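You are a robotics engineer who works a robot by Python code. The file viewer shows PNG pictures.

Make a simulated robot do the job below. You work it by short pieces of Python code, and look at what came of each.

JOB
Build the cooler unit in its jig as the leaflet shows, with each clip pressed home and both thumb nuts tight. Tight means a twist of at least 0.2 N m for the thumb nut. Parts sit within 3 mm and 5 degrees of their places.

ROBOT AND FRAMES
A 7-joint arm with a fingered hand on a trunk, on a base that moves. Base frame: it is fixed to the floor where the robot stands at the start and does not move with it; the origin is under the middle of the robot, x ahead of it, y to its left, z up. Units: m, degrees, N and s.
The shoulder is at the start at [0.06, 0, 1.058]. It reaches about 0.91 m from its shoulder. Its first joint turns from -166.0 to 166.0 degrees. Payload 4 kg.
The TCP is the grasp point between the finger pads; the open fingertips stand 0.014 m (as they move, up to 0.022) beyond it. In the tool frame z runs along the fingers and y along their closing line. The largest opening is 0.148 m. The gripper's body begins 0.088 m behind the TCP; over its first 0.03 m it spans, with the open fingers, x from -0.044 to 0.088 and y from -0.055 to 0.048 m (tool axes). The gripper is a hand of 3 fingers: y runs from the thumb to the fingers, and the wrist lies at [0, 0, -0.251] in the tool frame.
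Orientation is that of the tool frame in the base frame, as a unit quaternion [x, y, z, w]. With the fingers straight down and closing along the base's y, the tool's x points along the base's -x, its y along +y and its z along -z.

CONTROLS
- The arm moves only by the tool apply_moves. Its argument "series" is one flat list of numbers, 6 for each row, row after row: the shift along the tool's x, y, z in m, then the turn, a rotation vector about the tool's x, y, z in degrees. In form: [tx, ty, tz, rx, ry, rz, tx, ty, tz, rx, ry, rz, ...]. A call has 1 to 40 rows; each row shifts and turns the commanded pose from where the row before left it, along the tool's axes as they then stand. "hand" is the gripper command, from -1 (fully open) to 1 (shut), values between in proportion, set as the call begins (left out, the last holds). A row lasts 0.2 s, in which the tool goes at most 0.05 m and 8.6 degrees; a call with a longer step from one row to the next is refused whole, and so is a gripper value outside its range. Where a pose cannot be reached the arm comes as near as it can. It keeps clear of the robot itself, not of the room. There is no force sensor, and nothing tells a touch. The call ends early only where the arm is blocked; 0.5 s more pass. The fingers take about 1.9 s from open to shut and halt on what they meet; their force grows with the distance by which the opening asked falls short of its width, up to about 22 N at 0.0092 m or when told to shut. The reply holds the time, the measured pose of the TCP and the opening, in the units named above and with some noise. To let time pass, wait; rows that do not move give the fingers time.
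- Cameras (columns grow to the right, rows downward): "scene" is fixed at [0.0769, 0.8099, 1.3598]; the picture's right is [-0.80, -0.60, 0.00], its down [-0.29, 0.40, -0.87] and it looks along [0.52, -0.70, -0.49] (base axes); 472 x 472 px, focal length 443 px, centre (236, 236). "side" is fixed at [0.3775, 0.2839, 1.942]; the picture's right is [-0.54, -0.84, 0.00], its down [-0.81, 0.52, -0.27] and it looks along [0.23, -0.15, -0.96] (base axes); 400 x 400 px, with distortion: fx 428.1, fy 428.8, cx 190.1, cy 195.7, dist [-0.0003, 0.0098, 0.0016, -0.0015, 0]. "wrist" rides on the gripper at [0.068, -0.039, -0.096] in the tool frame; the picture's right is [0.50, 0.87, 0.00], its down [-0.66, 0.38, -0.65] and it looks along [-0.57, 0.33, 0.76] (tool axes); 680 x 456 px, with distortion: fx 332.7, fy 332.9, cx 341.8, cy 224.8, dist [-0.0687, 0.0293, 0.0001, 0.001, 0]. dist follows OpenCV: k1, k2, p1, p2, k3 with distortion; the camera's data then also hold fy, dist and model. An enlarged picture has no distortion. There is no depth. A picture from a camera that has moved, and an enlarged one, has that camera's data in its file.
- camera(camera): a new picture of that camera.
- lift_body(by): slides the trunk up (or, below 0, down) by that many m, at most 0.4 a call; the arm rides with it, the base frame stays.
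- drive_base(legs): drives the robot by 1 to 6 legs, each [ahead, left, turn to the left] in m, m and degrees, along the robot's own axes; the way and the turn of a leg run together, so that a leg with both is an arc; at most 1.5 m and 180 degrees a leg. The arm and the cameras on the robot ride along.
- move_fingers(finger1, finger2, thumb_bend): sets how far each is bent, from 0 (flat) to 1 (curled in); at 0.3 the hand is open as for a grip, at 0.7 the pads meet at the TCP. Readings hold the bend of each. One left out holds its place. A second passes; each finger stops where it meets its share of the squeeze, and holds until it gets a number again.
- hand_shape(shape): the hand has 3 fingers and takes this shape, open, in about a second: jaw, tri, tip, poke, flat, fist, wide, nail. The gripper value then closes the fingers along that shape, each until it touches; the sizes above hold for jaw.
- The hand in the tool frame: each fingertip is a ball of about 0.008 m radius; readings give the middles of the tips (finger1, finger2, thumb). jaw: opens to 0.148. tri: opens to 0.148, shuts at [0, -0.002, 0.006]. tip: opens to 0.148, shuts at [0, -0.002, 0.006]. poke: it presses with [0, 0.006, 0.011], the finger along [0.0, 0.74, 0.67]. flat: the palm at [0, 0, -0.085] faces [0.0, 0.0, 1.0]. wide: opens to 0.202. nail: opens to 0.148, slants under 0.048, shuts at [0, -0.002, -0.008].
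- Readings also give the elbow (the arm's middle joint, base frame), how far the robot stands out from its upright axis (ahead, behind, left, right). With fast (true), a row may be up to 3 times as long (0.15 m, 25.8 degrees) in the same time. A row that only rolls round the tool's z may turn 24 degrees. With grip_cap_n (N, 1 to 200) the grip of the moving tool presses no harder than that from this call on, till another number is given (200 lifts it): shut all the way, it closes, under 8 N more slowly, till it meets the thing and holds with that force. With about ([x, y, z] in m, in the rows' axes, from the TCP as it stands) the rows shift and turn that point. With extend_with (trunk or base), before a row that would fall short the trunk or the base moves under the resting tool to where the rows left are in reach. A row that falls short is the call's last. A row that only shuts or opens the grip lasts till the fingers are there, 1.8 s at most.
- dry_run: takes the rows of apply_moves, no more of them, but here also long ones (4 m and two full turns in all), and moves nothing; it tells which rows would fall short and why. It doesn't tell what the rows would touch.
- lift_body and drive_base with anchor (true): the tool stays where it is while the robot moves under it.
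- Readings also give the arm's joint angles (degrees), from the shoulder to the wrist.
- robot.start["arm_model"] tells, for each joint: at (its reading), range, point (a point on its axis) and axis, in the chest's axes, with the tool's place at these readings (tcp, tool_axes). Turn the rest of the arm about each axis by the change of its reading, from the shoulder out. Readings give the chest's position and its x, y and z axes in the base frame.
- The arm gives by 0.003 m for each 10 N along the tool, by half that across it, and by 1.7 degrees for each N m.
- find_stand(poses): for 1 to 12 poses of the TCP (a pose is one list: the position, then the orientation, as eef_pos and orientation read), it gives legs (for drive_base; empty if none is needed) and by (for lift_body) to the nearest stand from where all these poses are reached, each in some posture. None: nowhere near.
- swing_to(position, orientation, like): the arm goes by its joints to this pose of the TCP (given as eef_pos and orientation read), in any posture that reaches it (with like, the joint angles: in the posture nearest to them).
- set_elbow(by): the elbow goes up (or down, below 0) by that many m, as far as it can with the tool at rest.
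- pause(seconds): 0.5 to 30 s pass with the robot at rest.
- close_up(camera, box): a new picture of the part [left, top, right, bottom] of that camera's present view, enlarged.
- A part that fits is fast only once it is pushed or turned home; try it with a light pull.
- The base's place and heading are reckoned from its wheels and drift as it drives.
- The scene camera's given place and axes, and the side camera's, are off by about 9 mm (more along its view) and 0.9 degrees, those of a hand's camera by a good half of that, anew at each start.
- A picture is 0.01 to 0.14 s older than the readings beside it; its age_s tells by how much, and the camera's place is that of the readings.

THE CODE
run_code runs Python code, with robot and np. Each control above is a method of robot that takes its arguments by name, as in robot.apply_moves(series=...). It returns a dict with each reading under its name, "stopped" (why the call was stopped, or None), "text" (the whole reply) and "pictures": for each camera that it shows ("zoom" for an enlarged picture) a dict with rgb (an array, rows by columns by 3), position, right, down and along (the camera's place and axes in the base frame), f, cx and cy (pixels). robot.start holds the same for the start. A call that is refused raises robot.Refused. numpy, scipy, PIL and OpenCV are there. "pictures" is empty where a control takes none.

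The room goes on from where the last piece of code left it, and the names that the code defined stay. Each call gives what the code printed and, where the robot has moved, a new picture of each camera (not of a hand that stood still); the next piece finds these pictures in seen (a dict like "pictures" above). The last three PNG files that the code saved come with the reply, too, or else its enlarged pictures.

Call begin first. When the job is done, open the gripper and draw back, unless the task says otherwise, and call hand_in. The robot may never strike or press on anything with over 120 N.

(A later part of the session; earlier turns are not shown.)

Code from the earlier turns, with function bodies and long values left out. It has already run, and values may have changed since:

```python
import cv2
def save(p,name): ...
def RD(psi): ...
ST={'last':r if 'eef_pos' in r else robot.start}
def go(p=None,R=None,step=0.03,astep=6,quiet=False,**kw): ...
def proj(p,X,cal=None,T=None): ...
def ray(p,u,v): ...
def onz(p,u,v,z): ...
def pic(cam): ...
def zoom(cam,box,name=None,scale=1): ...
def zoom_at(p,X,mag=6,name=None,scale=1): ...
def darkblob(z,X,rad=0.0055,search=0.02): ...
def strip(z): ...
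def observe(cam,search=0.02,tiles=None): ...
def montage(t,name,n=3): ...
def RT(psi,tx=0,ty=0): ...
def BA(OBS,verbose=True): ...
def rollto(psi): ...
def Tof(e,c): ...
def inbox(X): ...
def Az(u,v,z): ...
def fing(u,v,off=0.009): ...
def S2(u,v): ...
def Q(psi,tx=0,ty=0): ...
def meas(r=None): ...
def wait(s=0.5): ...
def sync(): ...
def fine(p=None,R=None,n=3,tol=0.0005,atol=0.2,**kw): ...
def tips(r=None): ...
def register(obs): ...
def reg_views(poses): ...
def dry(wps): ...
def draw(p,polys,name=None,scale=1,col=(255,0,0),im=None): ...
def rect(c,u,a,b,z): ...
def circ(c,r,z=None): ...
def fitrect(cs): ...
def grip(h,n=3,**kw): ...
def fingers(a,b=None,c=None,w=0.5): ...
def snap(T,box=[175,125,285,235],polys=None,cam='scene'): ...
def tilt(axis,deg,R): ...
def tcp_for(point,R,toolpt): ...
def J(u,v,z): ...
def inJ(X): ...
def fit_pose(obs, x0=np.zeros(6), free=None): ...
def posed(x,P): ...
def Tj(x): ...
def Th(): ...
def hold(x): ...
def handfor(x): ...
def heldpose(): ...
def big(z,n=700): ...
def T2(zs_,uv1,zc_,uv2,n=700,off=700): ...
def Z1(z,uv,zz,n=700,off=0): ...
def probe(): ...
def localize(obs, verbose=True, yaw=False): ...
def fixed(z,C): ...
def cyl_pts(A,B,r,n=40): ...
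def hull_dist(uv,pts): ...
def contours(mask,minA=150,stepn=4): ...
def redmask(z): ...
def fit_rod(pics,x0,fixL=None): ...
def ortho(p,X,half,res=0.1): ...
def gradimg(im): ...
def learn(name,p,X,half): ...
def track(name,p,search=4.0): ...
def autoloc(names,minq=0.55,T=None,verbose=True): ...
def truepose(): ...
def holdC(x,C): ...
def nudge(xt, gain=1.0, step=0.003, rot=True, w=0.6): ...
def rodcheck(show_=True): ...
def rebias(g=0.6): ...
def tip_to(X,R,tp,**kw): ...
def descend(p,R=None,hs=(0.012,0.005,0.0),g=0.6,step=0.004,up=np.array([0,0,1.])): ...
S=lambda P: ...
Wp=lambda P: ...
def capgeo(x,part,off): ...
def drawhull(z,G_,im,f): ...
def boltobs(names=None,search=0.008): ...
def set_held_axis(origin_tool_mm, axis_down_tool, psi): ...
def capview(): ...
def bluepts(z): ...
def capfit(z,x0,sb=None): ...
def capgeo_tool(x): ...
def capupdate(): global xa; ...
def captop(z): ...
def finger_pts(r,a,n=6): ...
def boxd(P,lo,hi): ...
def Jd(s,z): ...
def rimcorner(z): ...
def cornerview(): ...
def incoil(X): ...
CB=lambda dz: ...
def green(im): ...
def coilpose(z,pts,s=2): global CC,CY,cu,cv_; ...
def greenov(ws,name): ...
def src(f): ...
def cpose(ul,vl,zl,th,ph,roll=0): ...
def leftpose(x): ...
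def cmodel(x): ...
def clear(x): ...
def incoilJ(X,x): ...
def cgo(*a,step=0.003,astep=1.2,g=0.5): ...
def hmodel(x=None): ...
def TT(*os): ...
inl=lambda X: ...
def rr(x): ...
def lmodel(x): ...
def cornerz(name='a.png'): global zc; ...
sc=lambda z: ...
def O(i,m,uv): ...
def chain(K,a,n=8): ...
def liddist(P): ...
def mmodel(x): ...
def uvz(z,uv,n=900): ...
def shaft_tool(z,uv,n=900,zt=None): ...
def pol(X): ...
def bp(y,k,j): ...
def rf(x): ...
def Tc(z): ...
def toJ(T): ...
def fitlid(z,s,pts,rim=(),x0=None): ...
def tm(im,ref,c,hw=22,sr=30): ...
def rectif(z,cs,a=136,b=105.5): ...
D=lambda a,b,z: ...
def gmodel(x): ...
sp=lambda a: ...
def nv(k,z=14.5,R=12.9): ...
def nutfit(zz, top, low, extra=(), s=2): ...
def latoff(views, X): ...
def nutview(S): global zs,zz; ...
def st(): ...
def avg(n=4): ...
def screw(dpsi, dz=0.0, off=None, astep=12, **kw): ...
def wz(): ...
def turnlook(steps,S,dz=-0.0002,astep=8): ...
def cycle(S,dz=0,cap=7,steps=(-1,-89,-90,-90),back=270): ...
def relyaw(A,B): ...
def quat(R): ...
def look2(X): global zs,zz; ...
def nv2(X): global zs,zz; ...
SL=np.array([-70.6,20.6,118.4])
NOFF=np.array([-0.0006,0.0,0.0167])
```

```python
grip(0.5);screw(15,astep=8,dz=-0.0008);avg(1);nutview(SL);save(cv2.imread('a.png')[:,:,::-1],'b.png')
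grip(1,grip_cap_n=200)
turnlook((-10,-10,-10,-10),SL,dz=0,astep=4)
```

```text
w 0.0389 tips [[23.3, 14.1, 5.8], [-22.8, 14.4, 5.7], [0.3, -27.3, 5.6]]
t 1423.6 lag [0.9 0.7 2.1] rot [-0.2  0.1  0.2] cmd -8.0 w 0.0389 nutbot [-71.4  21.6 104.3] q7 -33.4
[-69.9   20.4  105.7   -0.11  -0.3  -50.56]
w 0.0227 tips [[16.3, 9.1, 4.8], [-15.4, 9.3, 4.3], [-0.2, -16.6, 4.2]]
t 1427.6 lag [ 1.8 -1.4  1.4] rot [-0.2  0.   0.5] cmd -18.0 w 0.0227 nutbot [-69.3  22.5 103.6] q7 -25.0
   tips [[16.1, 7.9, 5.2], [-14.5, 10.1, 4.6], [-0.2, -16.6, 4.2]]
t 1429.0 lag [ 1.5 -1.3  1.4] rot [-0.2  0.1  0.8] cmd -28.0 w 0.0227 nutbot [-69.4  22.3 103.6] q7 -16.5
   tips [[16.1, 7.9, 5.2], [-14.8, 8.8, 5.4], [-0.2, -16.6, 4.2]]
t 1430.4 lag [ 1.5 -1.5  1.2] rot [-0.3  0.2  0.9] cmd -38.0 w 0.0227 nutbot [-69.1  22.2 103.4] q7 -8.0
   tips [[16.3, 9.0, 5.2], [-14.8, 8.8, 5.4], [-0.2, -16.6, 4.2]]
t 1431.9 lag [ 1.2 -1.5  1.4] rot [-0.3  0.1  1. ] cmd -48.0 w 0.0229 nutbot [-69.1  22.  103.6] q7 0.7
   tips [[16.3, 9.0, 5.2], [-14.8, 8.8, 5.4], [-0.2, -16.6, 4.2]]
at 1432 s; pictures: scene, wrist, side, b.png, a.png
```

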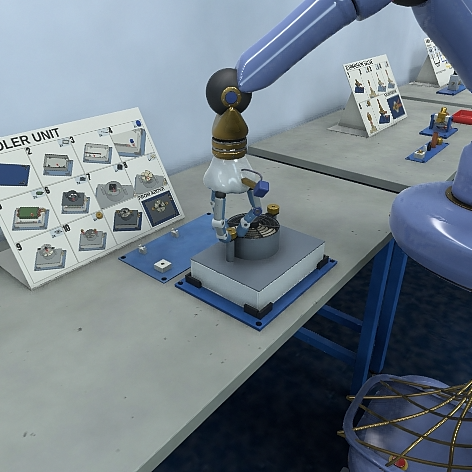

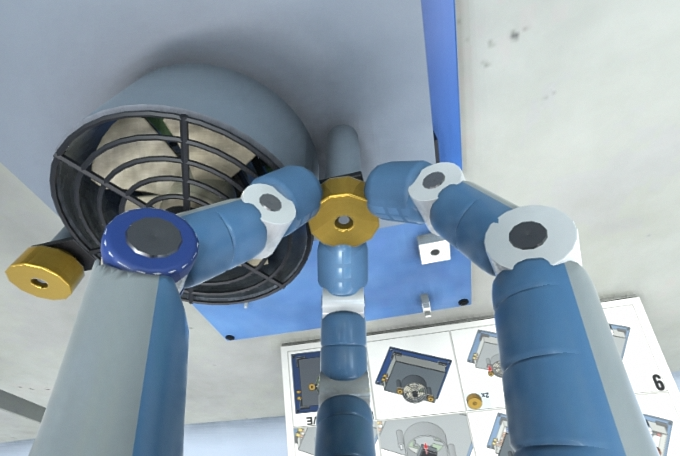

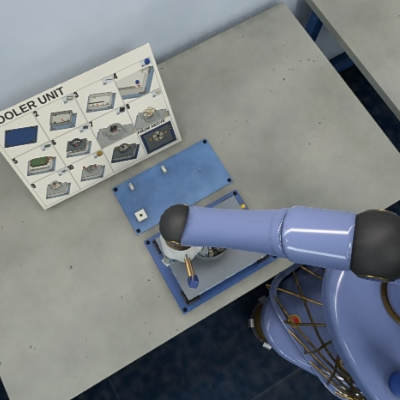

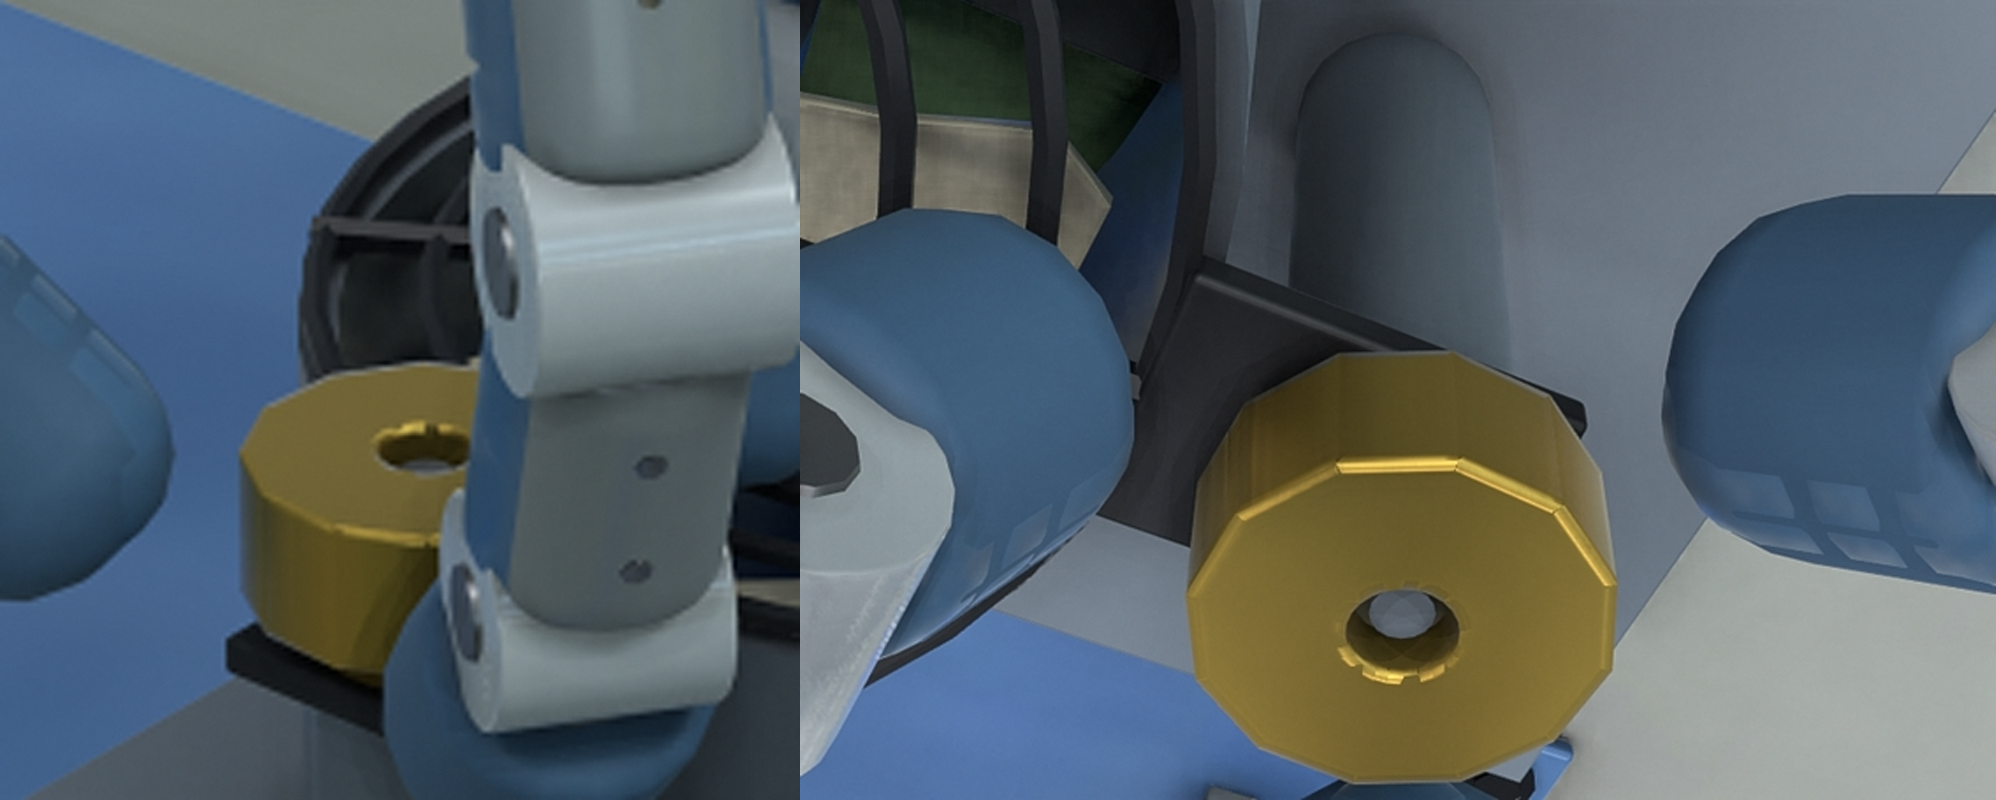

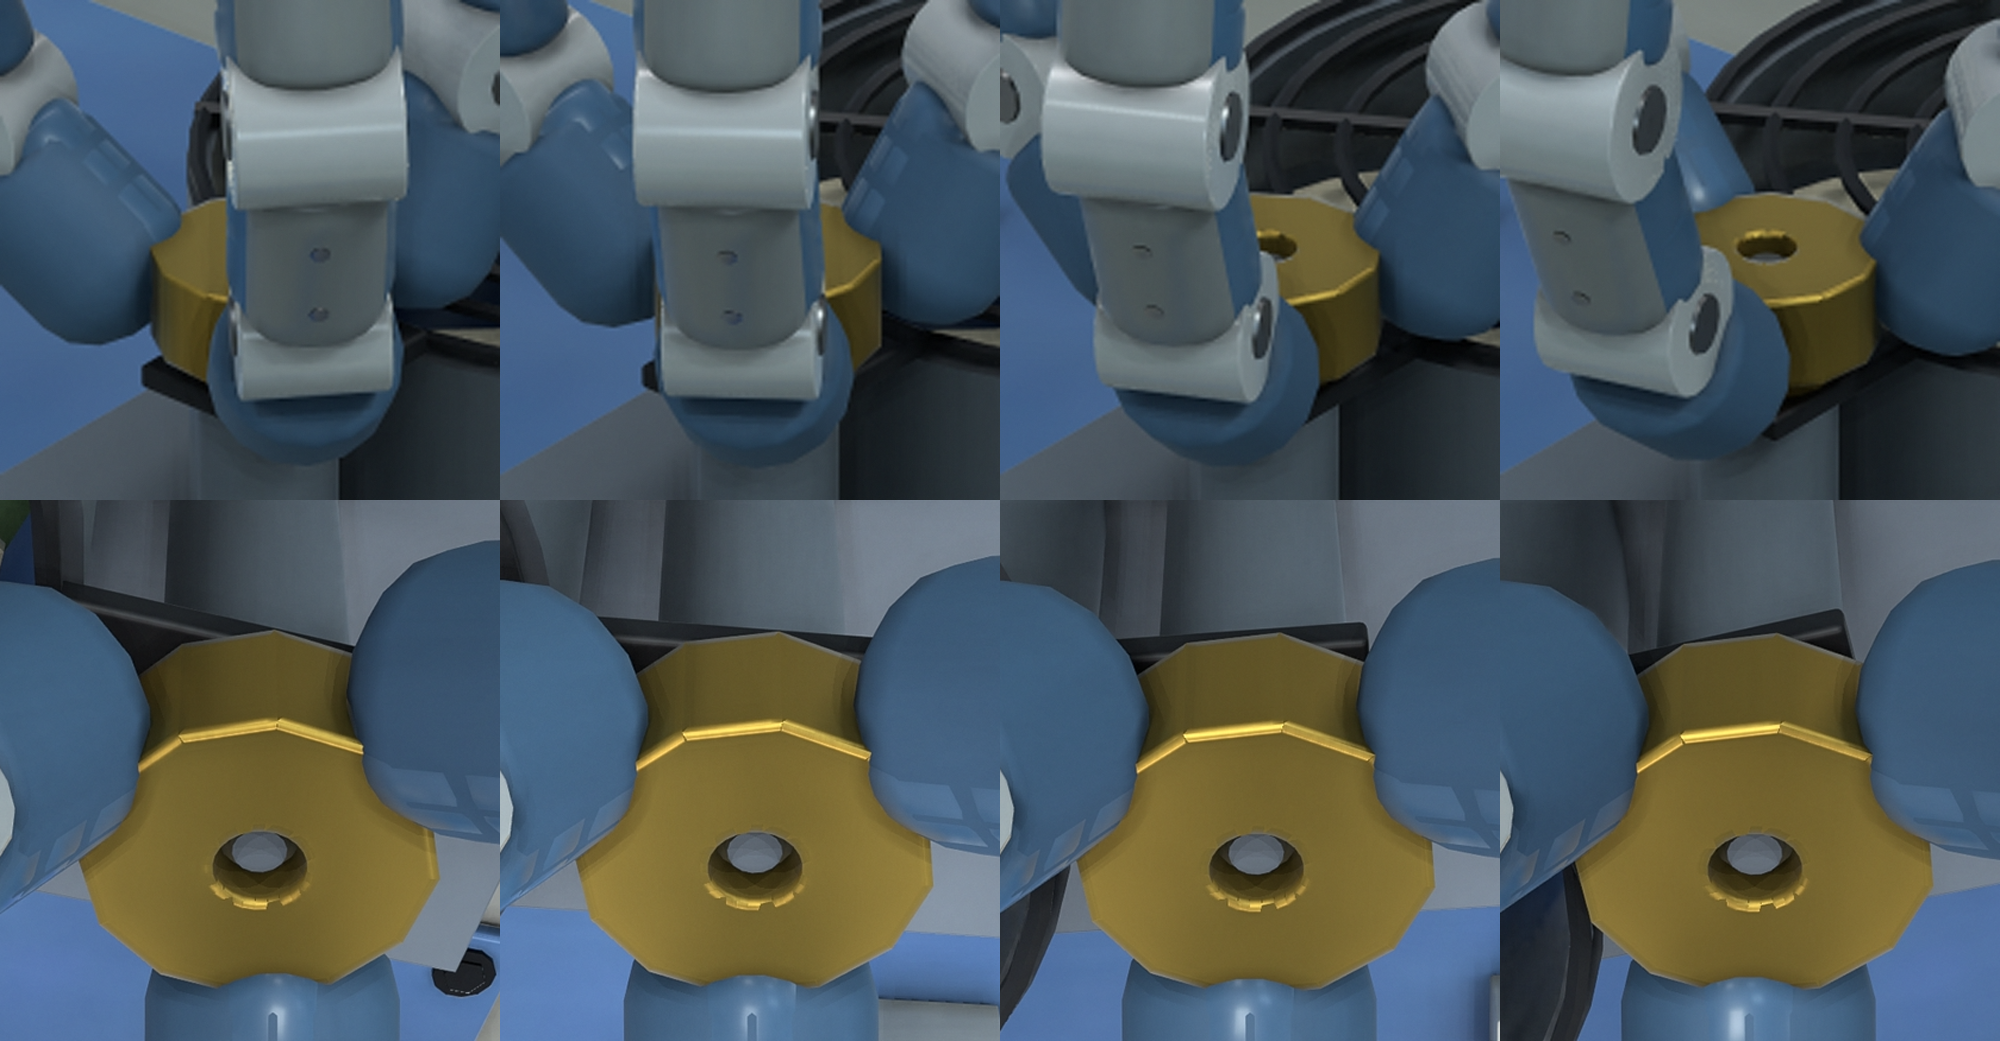

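```python
A=pic('wrist');qa=ST['last']['joint angles']
grip(0.5,grip_cap_n=7);avg(1)
B=pic('wrist');qb=ST['last']['joint angles'];print(qa,qb)
p0,p1=relyaw(A,B)
da=[]
for a,b in zip(p0,p1):
    if a[1]>345 and 385<a[0]<480:
        _,d0=ray(A,*a);_,d1=ray(A,*b);da.append(np.degrees(np.arctan2(d1[1],d1[0])-np.arctan2(d0[1],d0[0])))
print('springback deg',np.median(da),len(da))
go(ST['p']+[0,0,0.03],step=0.01,quiet=True);go(ST['p']+[0,0,0.07],step=0.025,quiet=True)
go([0.56,-0.12,1.08],-20,hand=0.0);ST['psi']=-20
ps=pic('scene');pd_=pic('side')
z1=zoom_at(ps,J(0,0,50),3);z2=zoom_at(pd_,J(0,0,50),2.8)
save(np.hstack([big(z1,900),big(z2,900)]),'a.png')
```

```text
w 0.0366 tips [[23.2, 13.0, 6.3], [-22.8, 12.8, 5.4], [-0.1, -26.6, 5.8]]
t 1434.8 lag [ 1.1 -1.5  1.9] rot [-0.3  0.1  0.6] cmd -48.0 w 0.0366 nutbot [-69.1  21.9 104.1] q7 1.1
[-48.6, 41.7, -4.5, 86.4, 3.6, 52.2, 0.7] [-48.7, 41.7, -4.6, 86.4, 3.8, 52.3, 1.1]
springback deg 0.35839378717770876 51
t 1439.6 pos [ 0.5647 -0.1213  1.0846] yaw -19.7 err mm [ 4.7 -1.3  4.6] deg [0.3 0.2 0.3] w 0.0731 q [-15.2, 12.2, -10.2, 107.9, 2.8, 60.3, -65.8]
at 1440 s; pictures: scene, wrist, side, a.png
```

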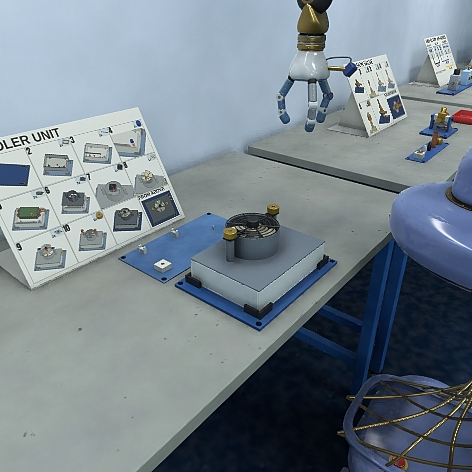

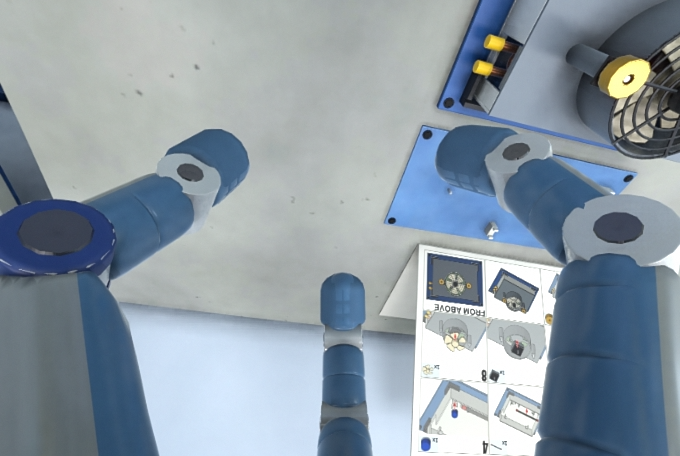

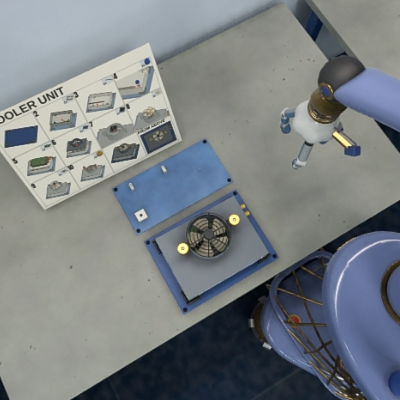

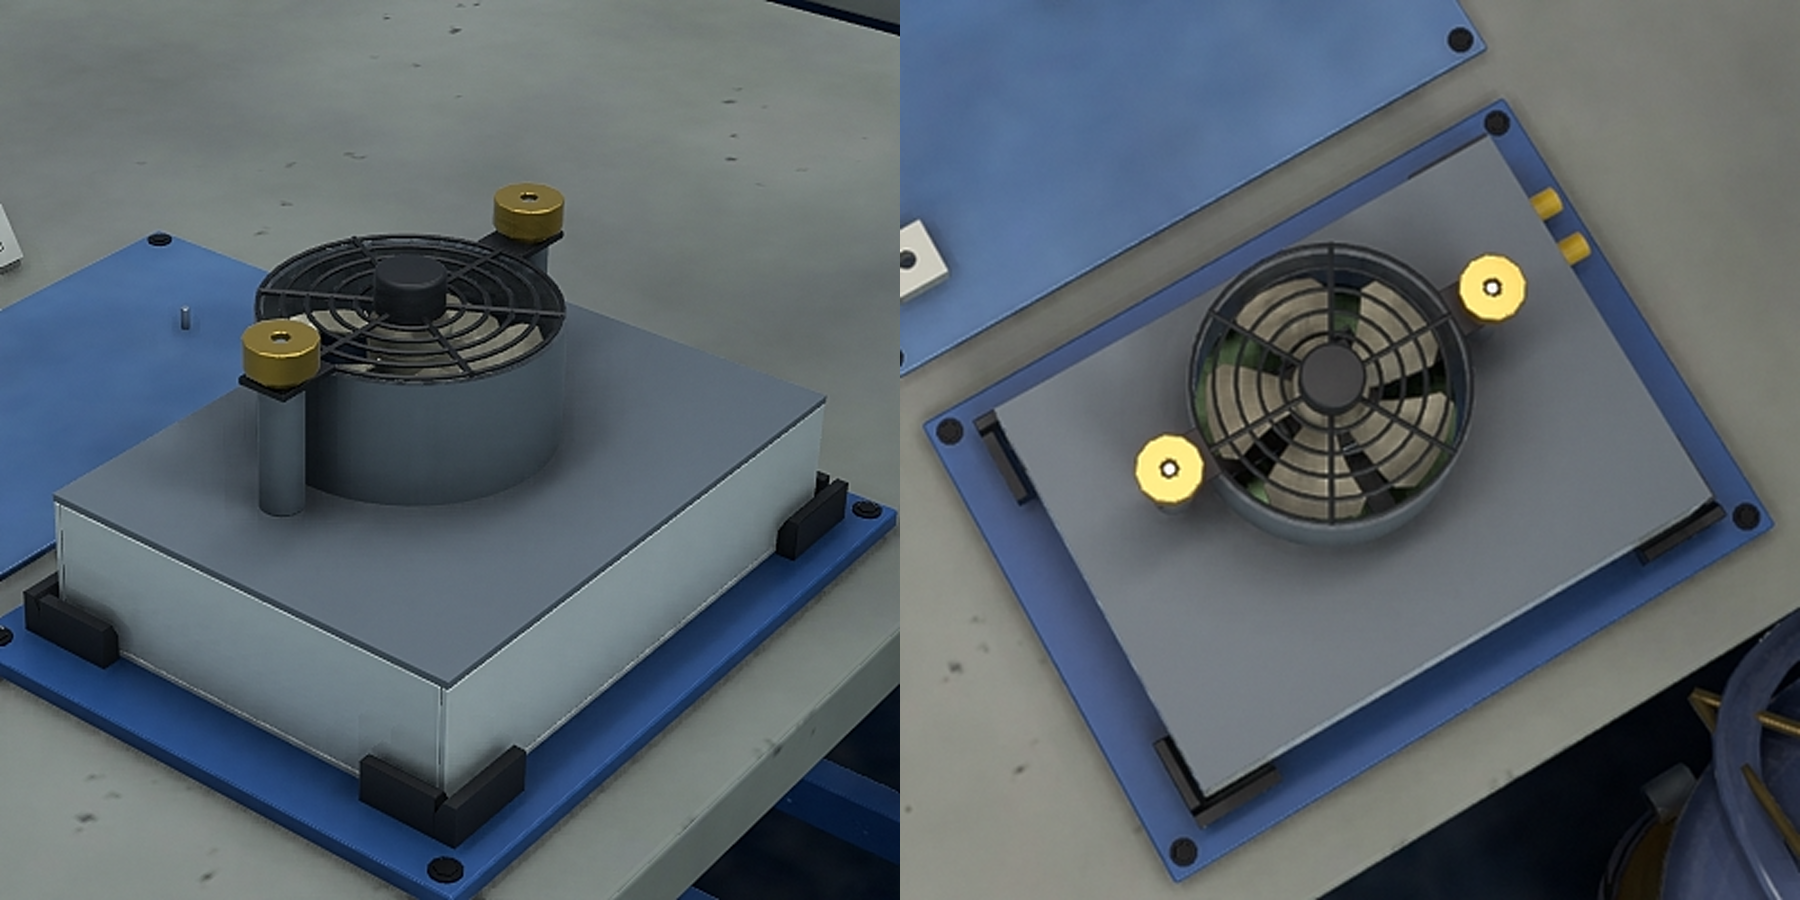

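```python
def approach(S,psi):
    R=RD(psi);pt=J(S[0],S[1],104.6)-R@NOFF
    sync();go(np.r_[pt[:2],1.04],R,step=0.03,quiet=True,hand=0.5);ST['psi']=psi
    for h in (0.03,0.014,0.005):
        rebias();go(pt+[0,0,h],R,step=0.008 if h>0.02 else 0.004,quiet=True);wait()
    avg(1);nutview(S);return pt
pt=approach(SL,20)
```

```text
t 1448.6 lag [0.8 0.8 0.2] rot [ 0.1 -0.1 -0.1] cmd 20 w 0.0369 nutbot [-71.5  21.4 109.8] q7 -61.2
[-71.1   19.7  110.9   -0.09  -0.04 -22.82]
at 1449 s; pictures: scene, wrist, side, a.png
```

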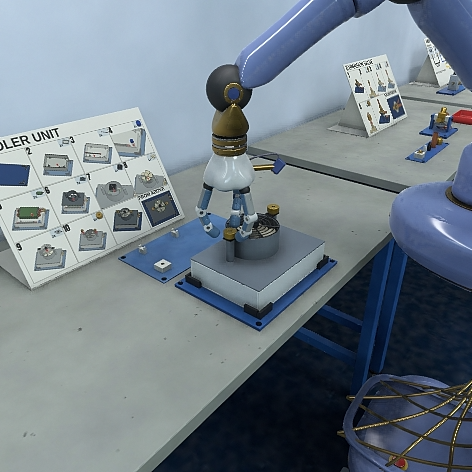

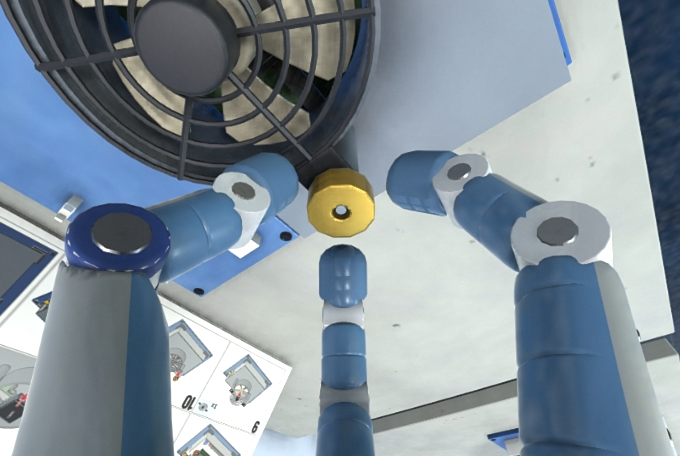

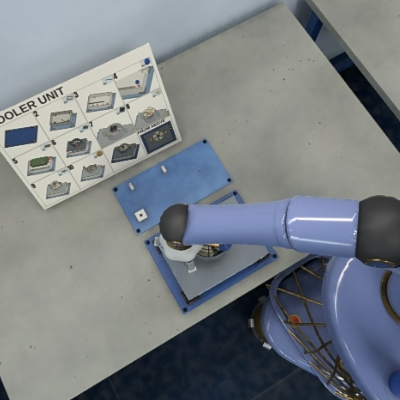

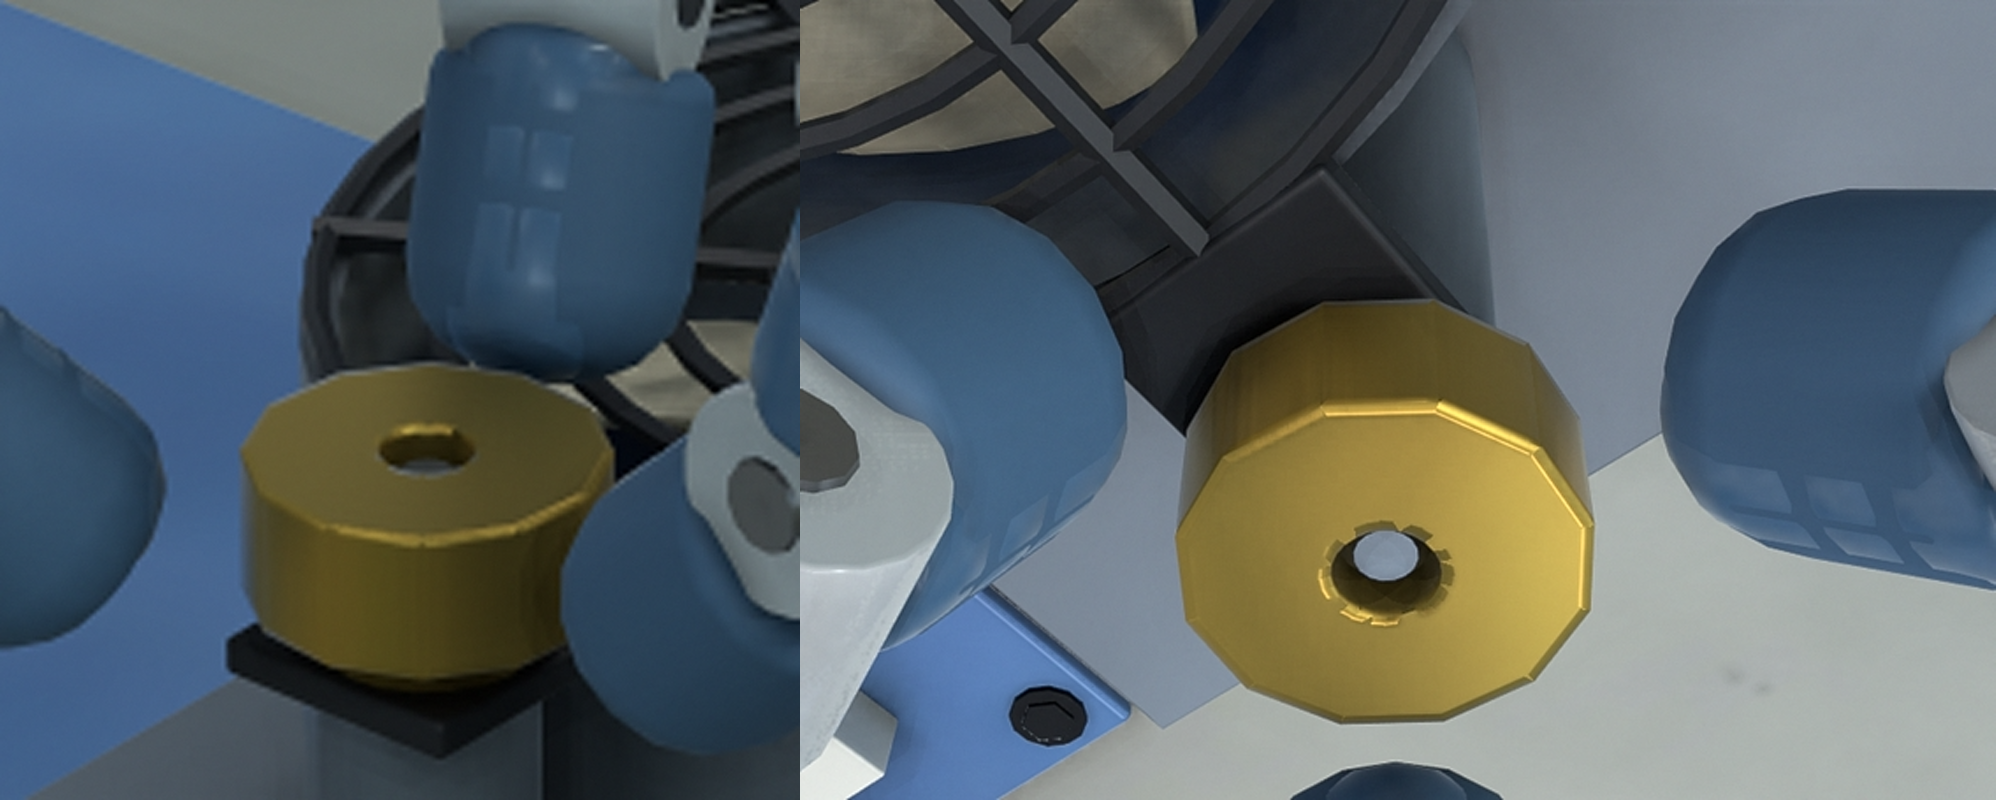

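```python
go(ST['p']+[0.0003,0,-0.0053],step=0.002,quiet=True);avg(1);nutview(SL);save(cv2.imread('a.png')[:,:,::-1],'b.png')
grip(1,grip_cap_n=200)
turnlook((-9,-9,-9,-9),SL,dz=0,astep=4.5)
```

```text
t 1449.9 lag [-1.2  0.   1.4] rot [ 0.1 -0.1 -0.1] cmd 20 w 0.0369 nutbot [-70.6  19.7 105.7] q7 -61.2
[-69.7   20.2  107.    -0.11  -0.   -22.84]
w 0.0203 tips [[15.1, 9.5, 5.6], [-15.2, 9.5, 5.7], [0.8, -19.1, 5.8]]
t 1453.3 lag [ 0.6  0.5 -0.2] rot [-0.1 -0.4  0.3] cmd 11 w 0.0201 nutbot [-71.1  21.6 104.1] q7 -53.6
   tips [[15.9, 7.7, 4.9], [-13.8, 10.1, 6.3], [0.8, -19.1, 5.8]]
t 1454.7 lag [ 0.4  0.6 -0. ] rot [ 0.2 -0.1  0.5] cmd 2 w 0.0201 nutbot [-71.3  21.3 104.3] q7 -46.0
   tips [[15.7, 7.9, 4.6], [-13.9, 10.5, 5.7], [0.8, -19.1, 5.8]]
t 1456.1 lag [0.5 0.6 0.1] rot [ 0.1 -0.1  0.5] cmd -7 w 0.0202 nutbot [-71.3  21.4 104.4] q7 -38.3
   tips [[15.2, 8.7, 4.2], [-13.9, 8.6, 6.1], [0.8, -19.1, 5.8]]
t 1457.3 lag [0.5 0.6 0.1] rot [0.  0.  0.7] cmd -16 w 0.0201 nutbot [-71.3  21.4 104.4] q7 -30.3
   tips [[15.2, 8.7, 4.2], [-14.8, 8.8, 6.0], [0.8, -19.1, 5.8]]
at 1457 s; pictures: scene, wrist, side, b.png, a.png
```

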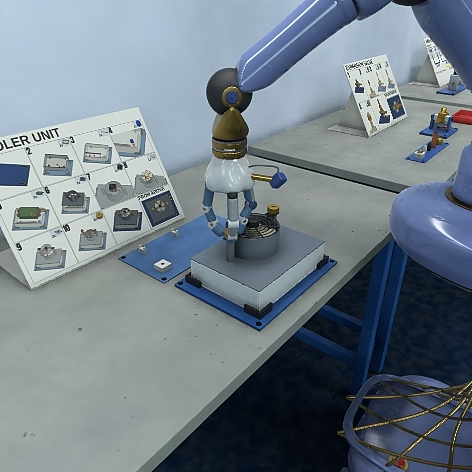

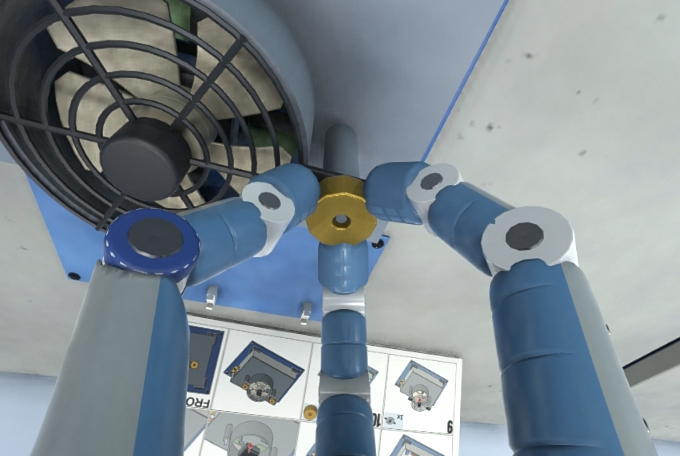

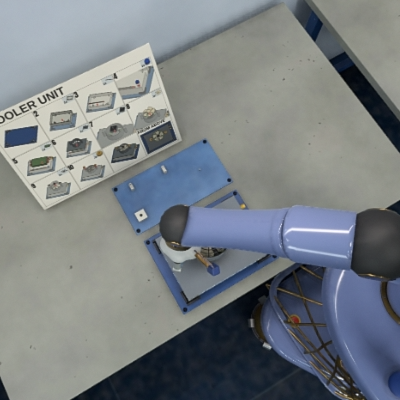

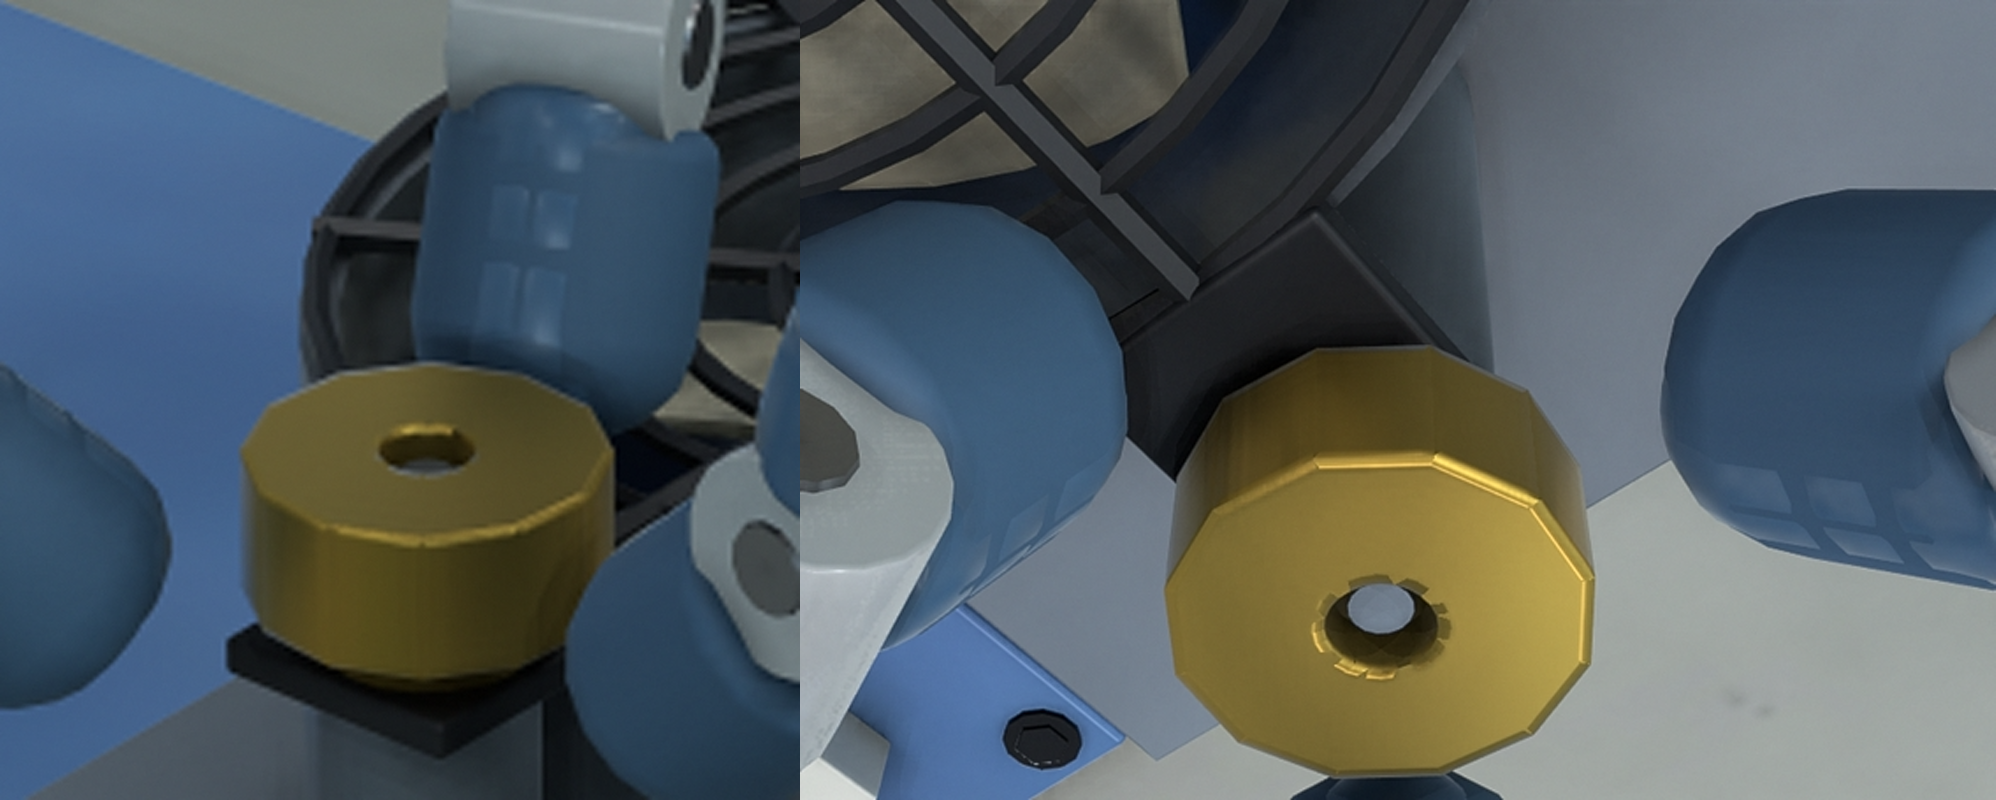

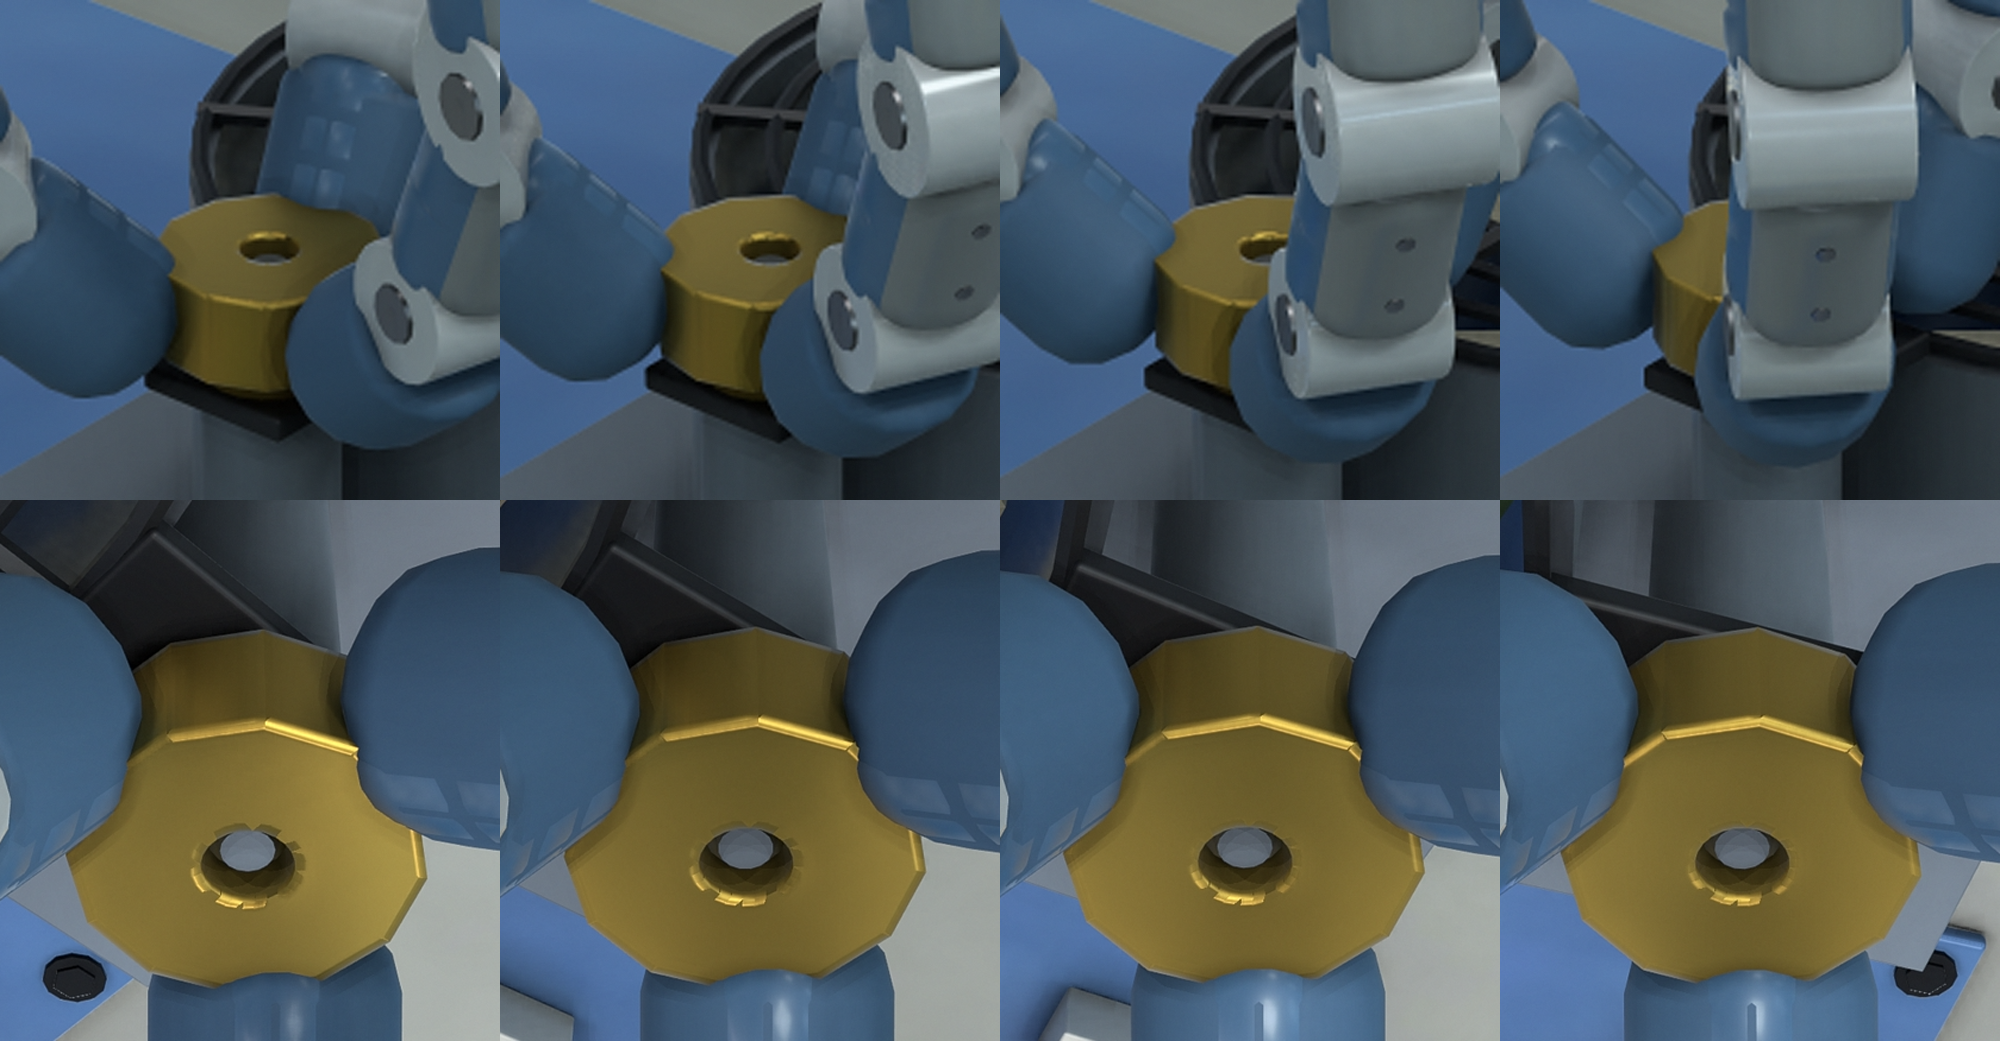

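```python
def springback():
    A=pic('wrist');qa=ST['last']['joint angles']
    grip(0.5,grip_cap_n=7);avg(1)
    B=pic('wrist');qb=ST['last']['joint angles'];print(qa,qb)
    g0=cv2.cvtColor(A['rgb'],cv2.COLOR_RGB2GRAY);g1=cv2.cvtColor(B['rgb'],cv2.COLOR_RGB2GRAY)
    m=np.zeros(g0.shape,np.uint8);m[335:450,200:305]=255;m[335:450,385:480]=255
    p0=cv2.goodFeaturesToTrack(g0,200,0.01,6,mask=m);p1,s,e=cv2.calcOpticalFlowPyrLK(g0,g1,p0,None,winSize=(15,15));da=[]
    for a,b,k in zip(p0[:,0],p1[:,0],s.ravel()):
        if k:
            _,d0=ray(A,*a);_,d1=ray(A,*b);da.append(np.degrees(np.arctan2(d1[1],d1[0])-np.arctan2(d0[1],d0[0])))
    print('springback deg',np.percentile(da,[25,50,75]).round(2),len(da),'-> N m',round(np.median(da)/1.7,2))
    return A,B
A,B=springback();nutview(SL)
```

```text
w 0.0363 tips [[21.5, 13.3, 5.4], [-22.1, 12.5, 5.4], [0.1, -26.6, 6.5]]
t 1460.1 lag [-0.5  0.8  0.7] rot [ 0.1 -0.1  0.1] cmd -16 w 0.0363 nutbot [-71.5  20.4 105. ] q7 -29.8
[-48.2, 41.5, -3.7, 86.6, 2.9, 51.9, -30.3] [-48.3, 41.5, -3.8, 86.5, 3.1, 52.0, -29.8]
springback deg [0.43 0.45 0.46] 98 -> N m 0.26
[-71.1   20.9  106.9   -0.04  -0.03 -58.66]
at 1460 s; pictures: scene, wrist, side, a.png
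```

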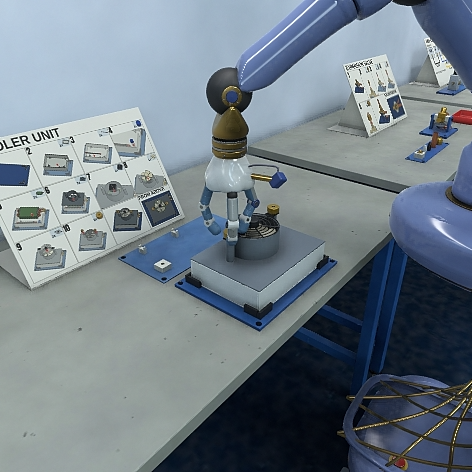

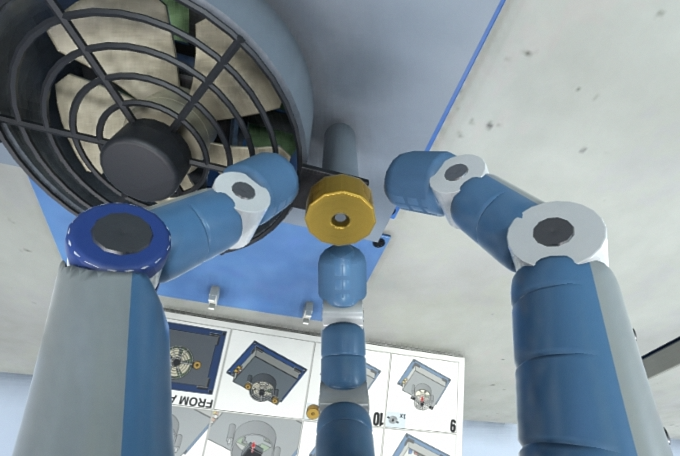

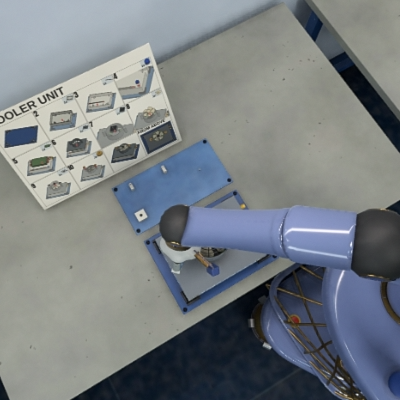

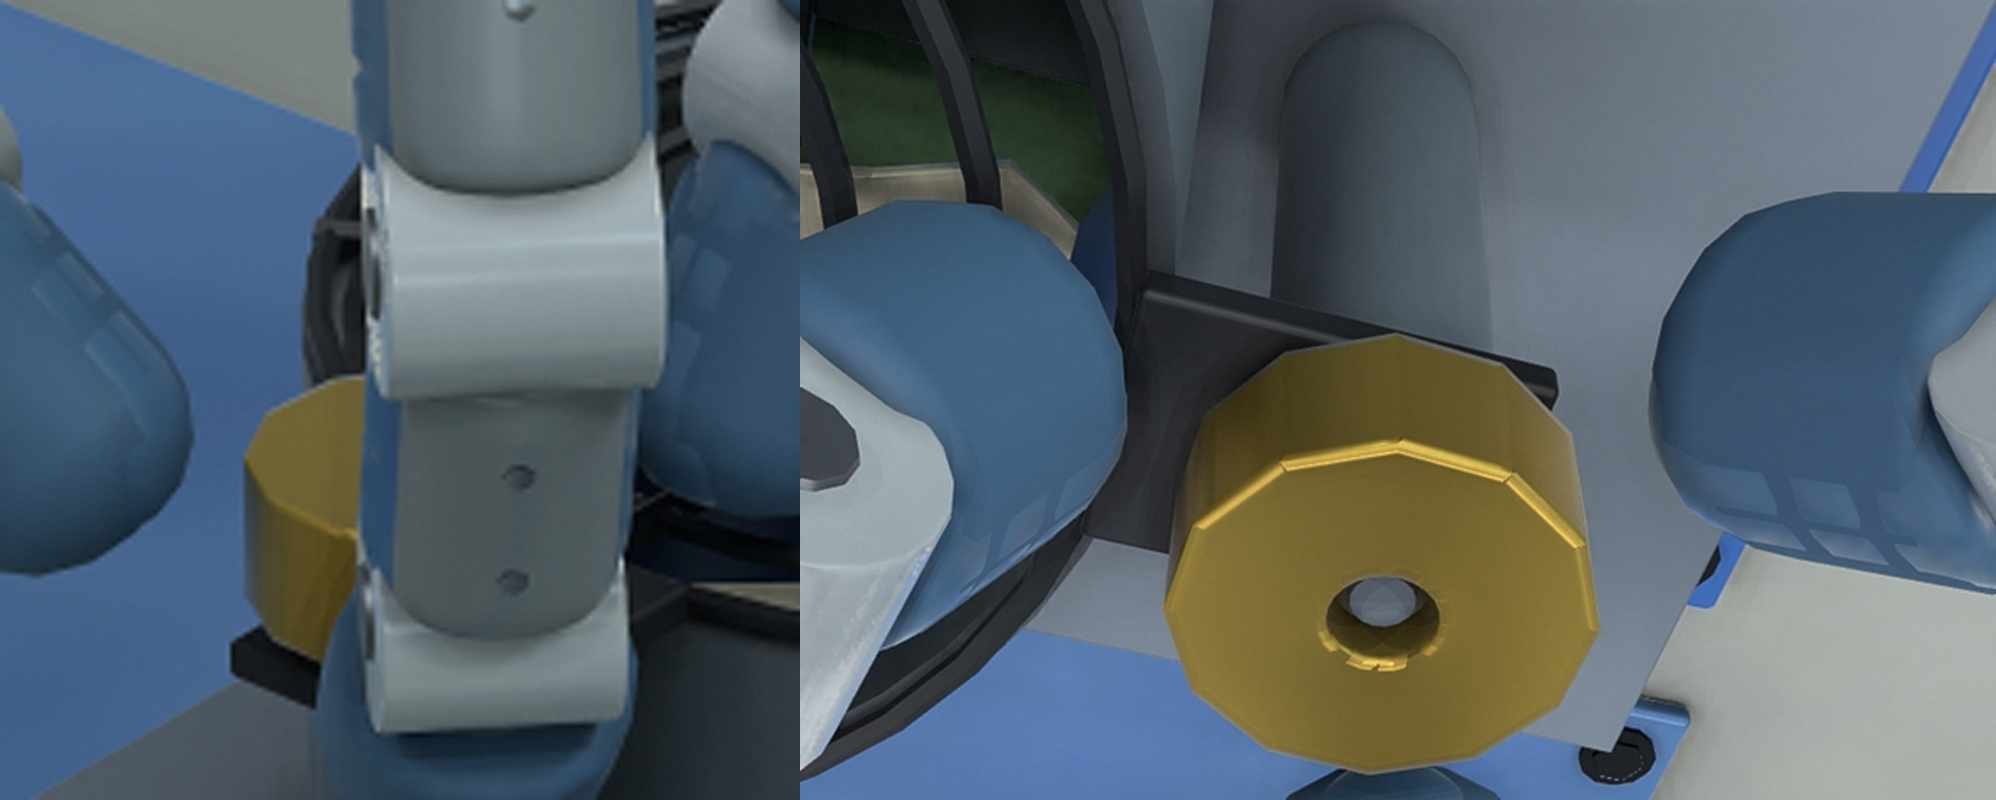

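```python
screw(40,astep=8,dz=-0.0008);avg(1)
grip(1,grip_cap_n=200)
turnlook((-11,-11,-11,-11),SL,dz=0,astep=5.5)
A,B=springback()
```

```text
t 1462.1 lag [0.4 1.5 1.6] rot [ 0.  -0.1 -0.3] cmd 24 w 0.0363 nutbot [-72.1  21.3 105.1] q7 -63.5
w 0.0205 tips [[14.3, 7.9, 5.2], [-14.9, 8.9, 6.2], [0.3, -18.8, 6.1]]
t 1465.6 lag [-0.7  0.7  1.2] rot [ 0.  -0.1  0.1] cmd 13 w 0.0205 nutbot [-71.3  20.2 104.7] q7 -54.2
   tips [[15.6, 5.8, 5.0], [-13.6, 10.8, 4.6], [0.3, -18.8, 6.1]]
t 1467.1 lag [-1.3  0.5 -0. ] rot [0.2 0.1 0.3] cmd 2 w 0.0199 nutbot [-71.2  19.6 103.5] q7 -46.4
   tips [[14.3, 5.7, 4.7], [-14.5, 10.2, 5.9], [0.3, -18.8, 6.1]]
t 1468.6 lag [ 2.3 -3.5  3.3] rot [-0.  -0.5 -0.5] cmd -9 w 0.002 nutbot [-67.2  23.5 106.8] q7 -36.1
   tips [[-8.6, 4.6, -2.9], [-11.1, -8.3, 3.2], [-0.7, -13.6, 7.1]]
t 1470.0 lag [ 1.3 -5.1  3.5] rot [-0.1 -0.3 -0.1] cmd -20 w 0.0013 nutbot [-65.6  22.5 107. ] q7 -26.8
   tips [[-9.9, 4.2, -2.6], [-8.6, -8.5, 1.3], [0.2, -11.8, 7.1]]
w 0.0385 tips [[17.0, 11.3, 2.7], [-23.1, 13.3, 5.9], [-0.3, -27.5, 6.0]]
t 1473.0 lag [ 6.3 -2.3 11.7] rot [ 0.6 -0.3 -0.5] cmd -20 w 0.0385 nutbot [-68.7  27.4 115.2] q7 -27.1
[-49.2, 41.1, -5.6, 86.9, 4.3, 52.2, -26.8] [-48.7, 40.8, -5.4, 86.2, 4.7, 52.5, -27.1]
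springback deg [-0.35 -0.05  4.63] 109 -> N m -0.03
at 1473 s; pictures: scene, wrist, side, a.png
```

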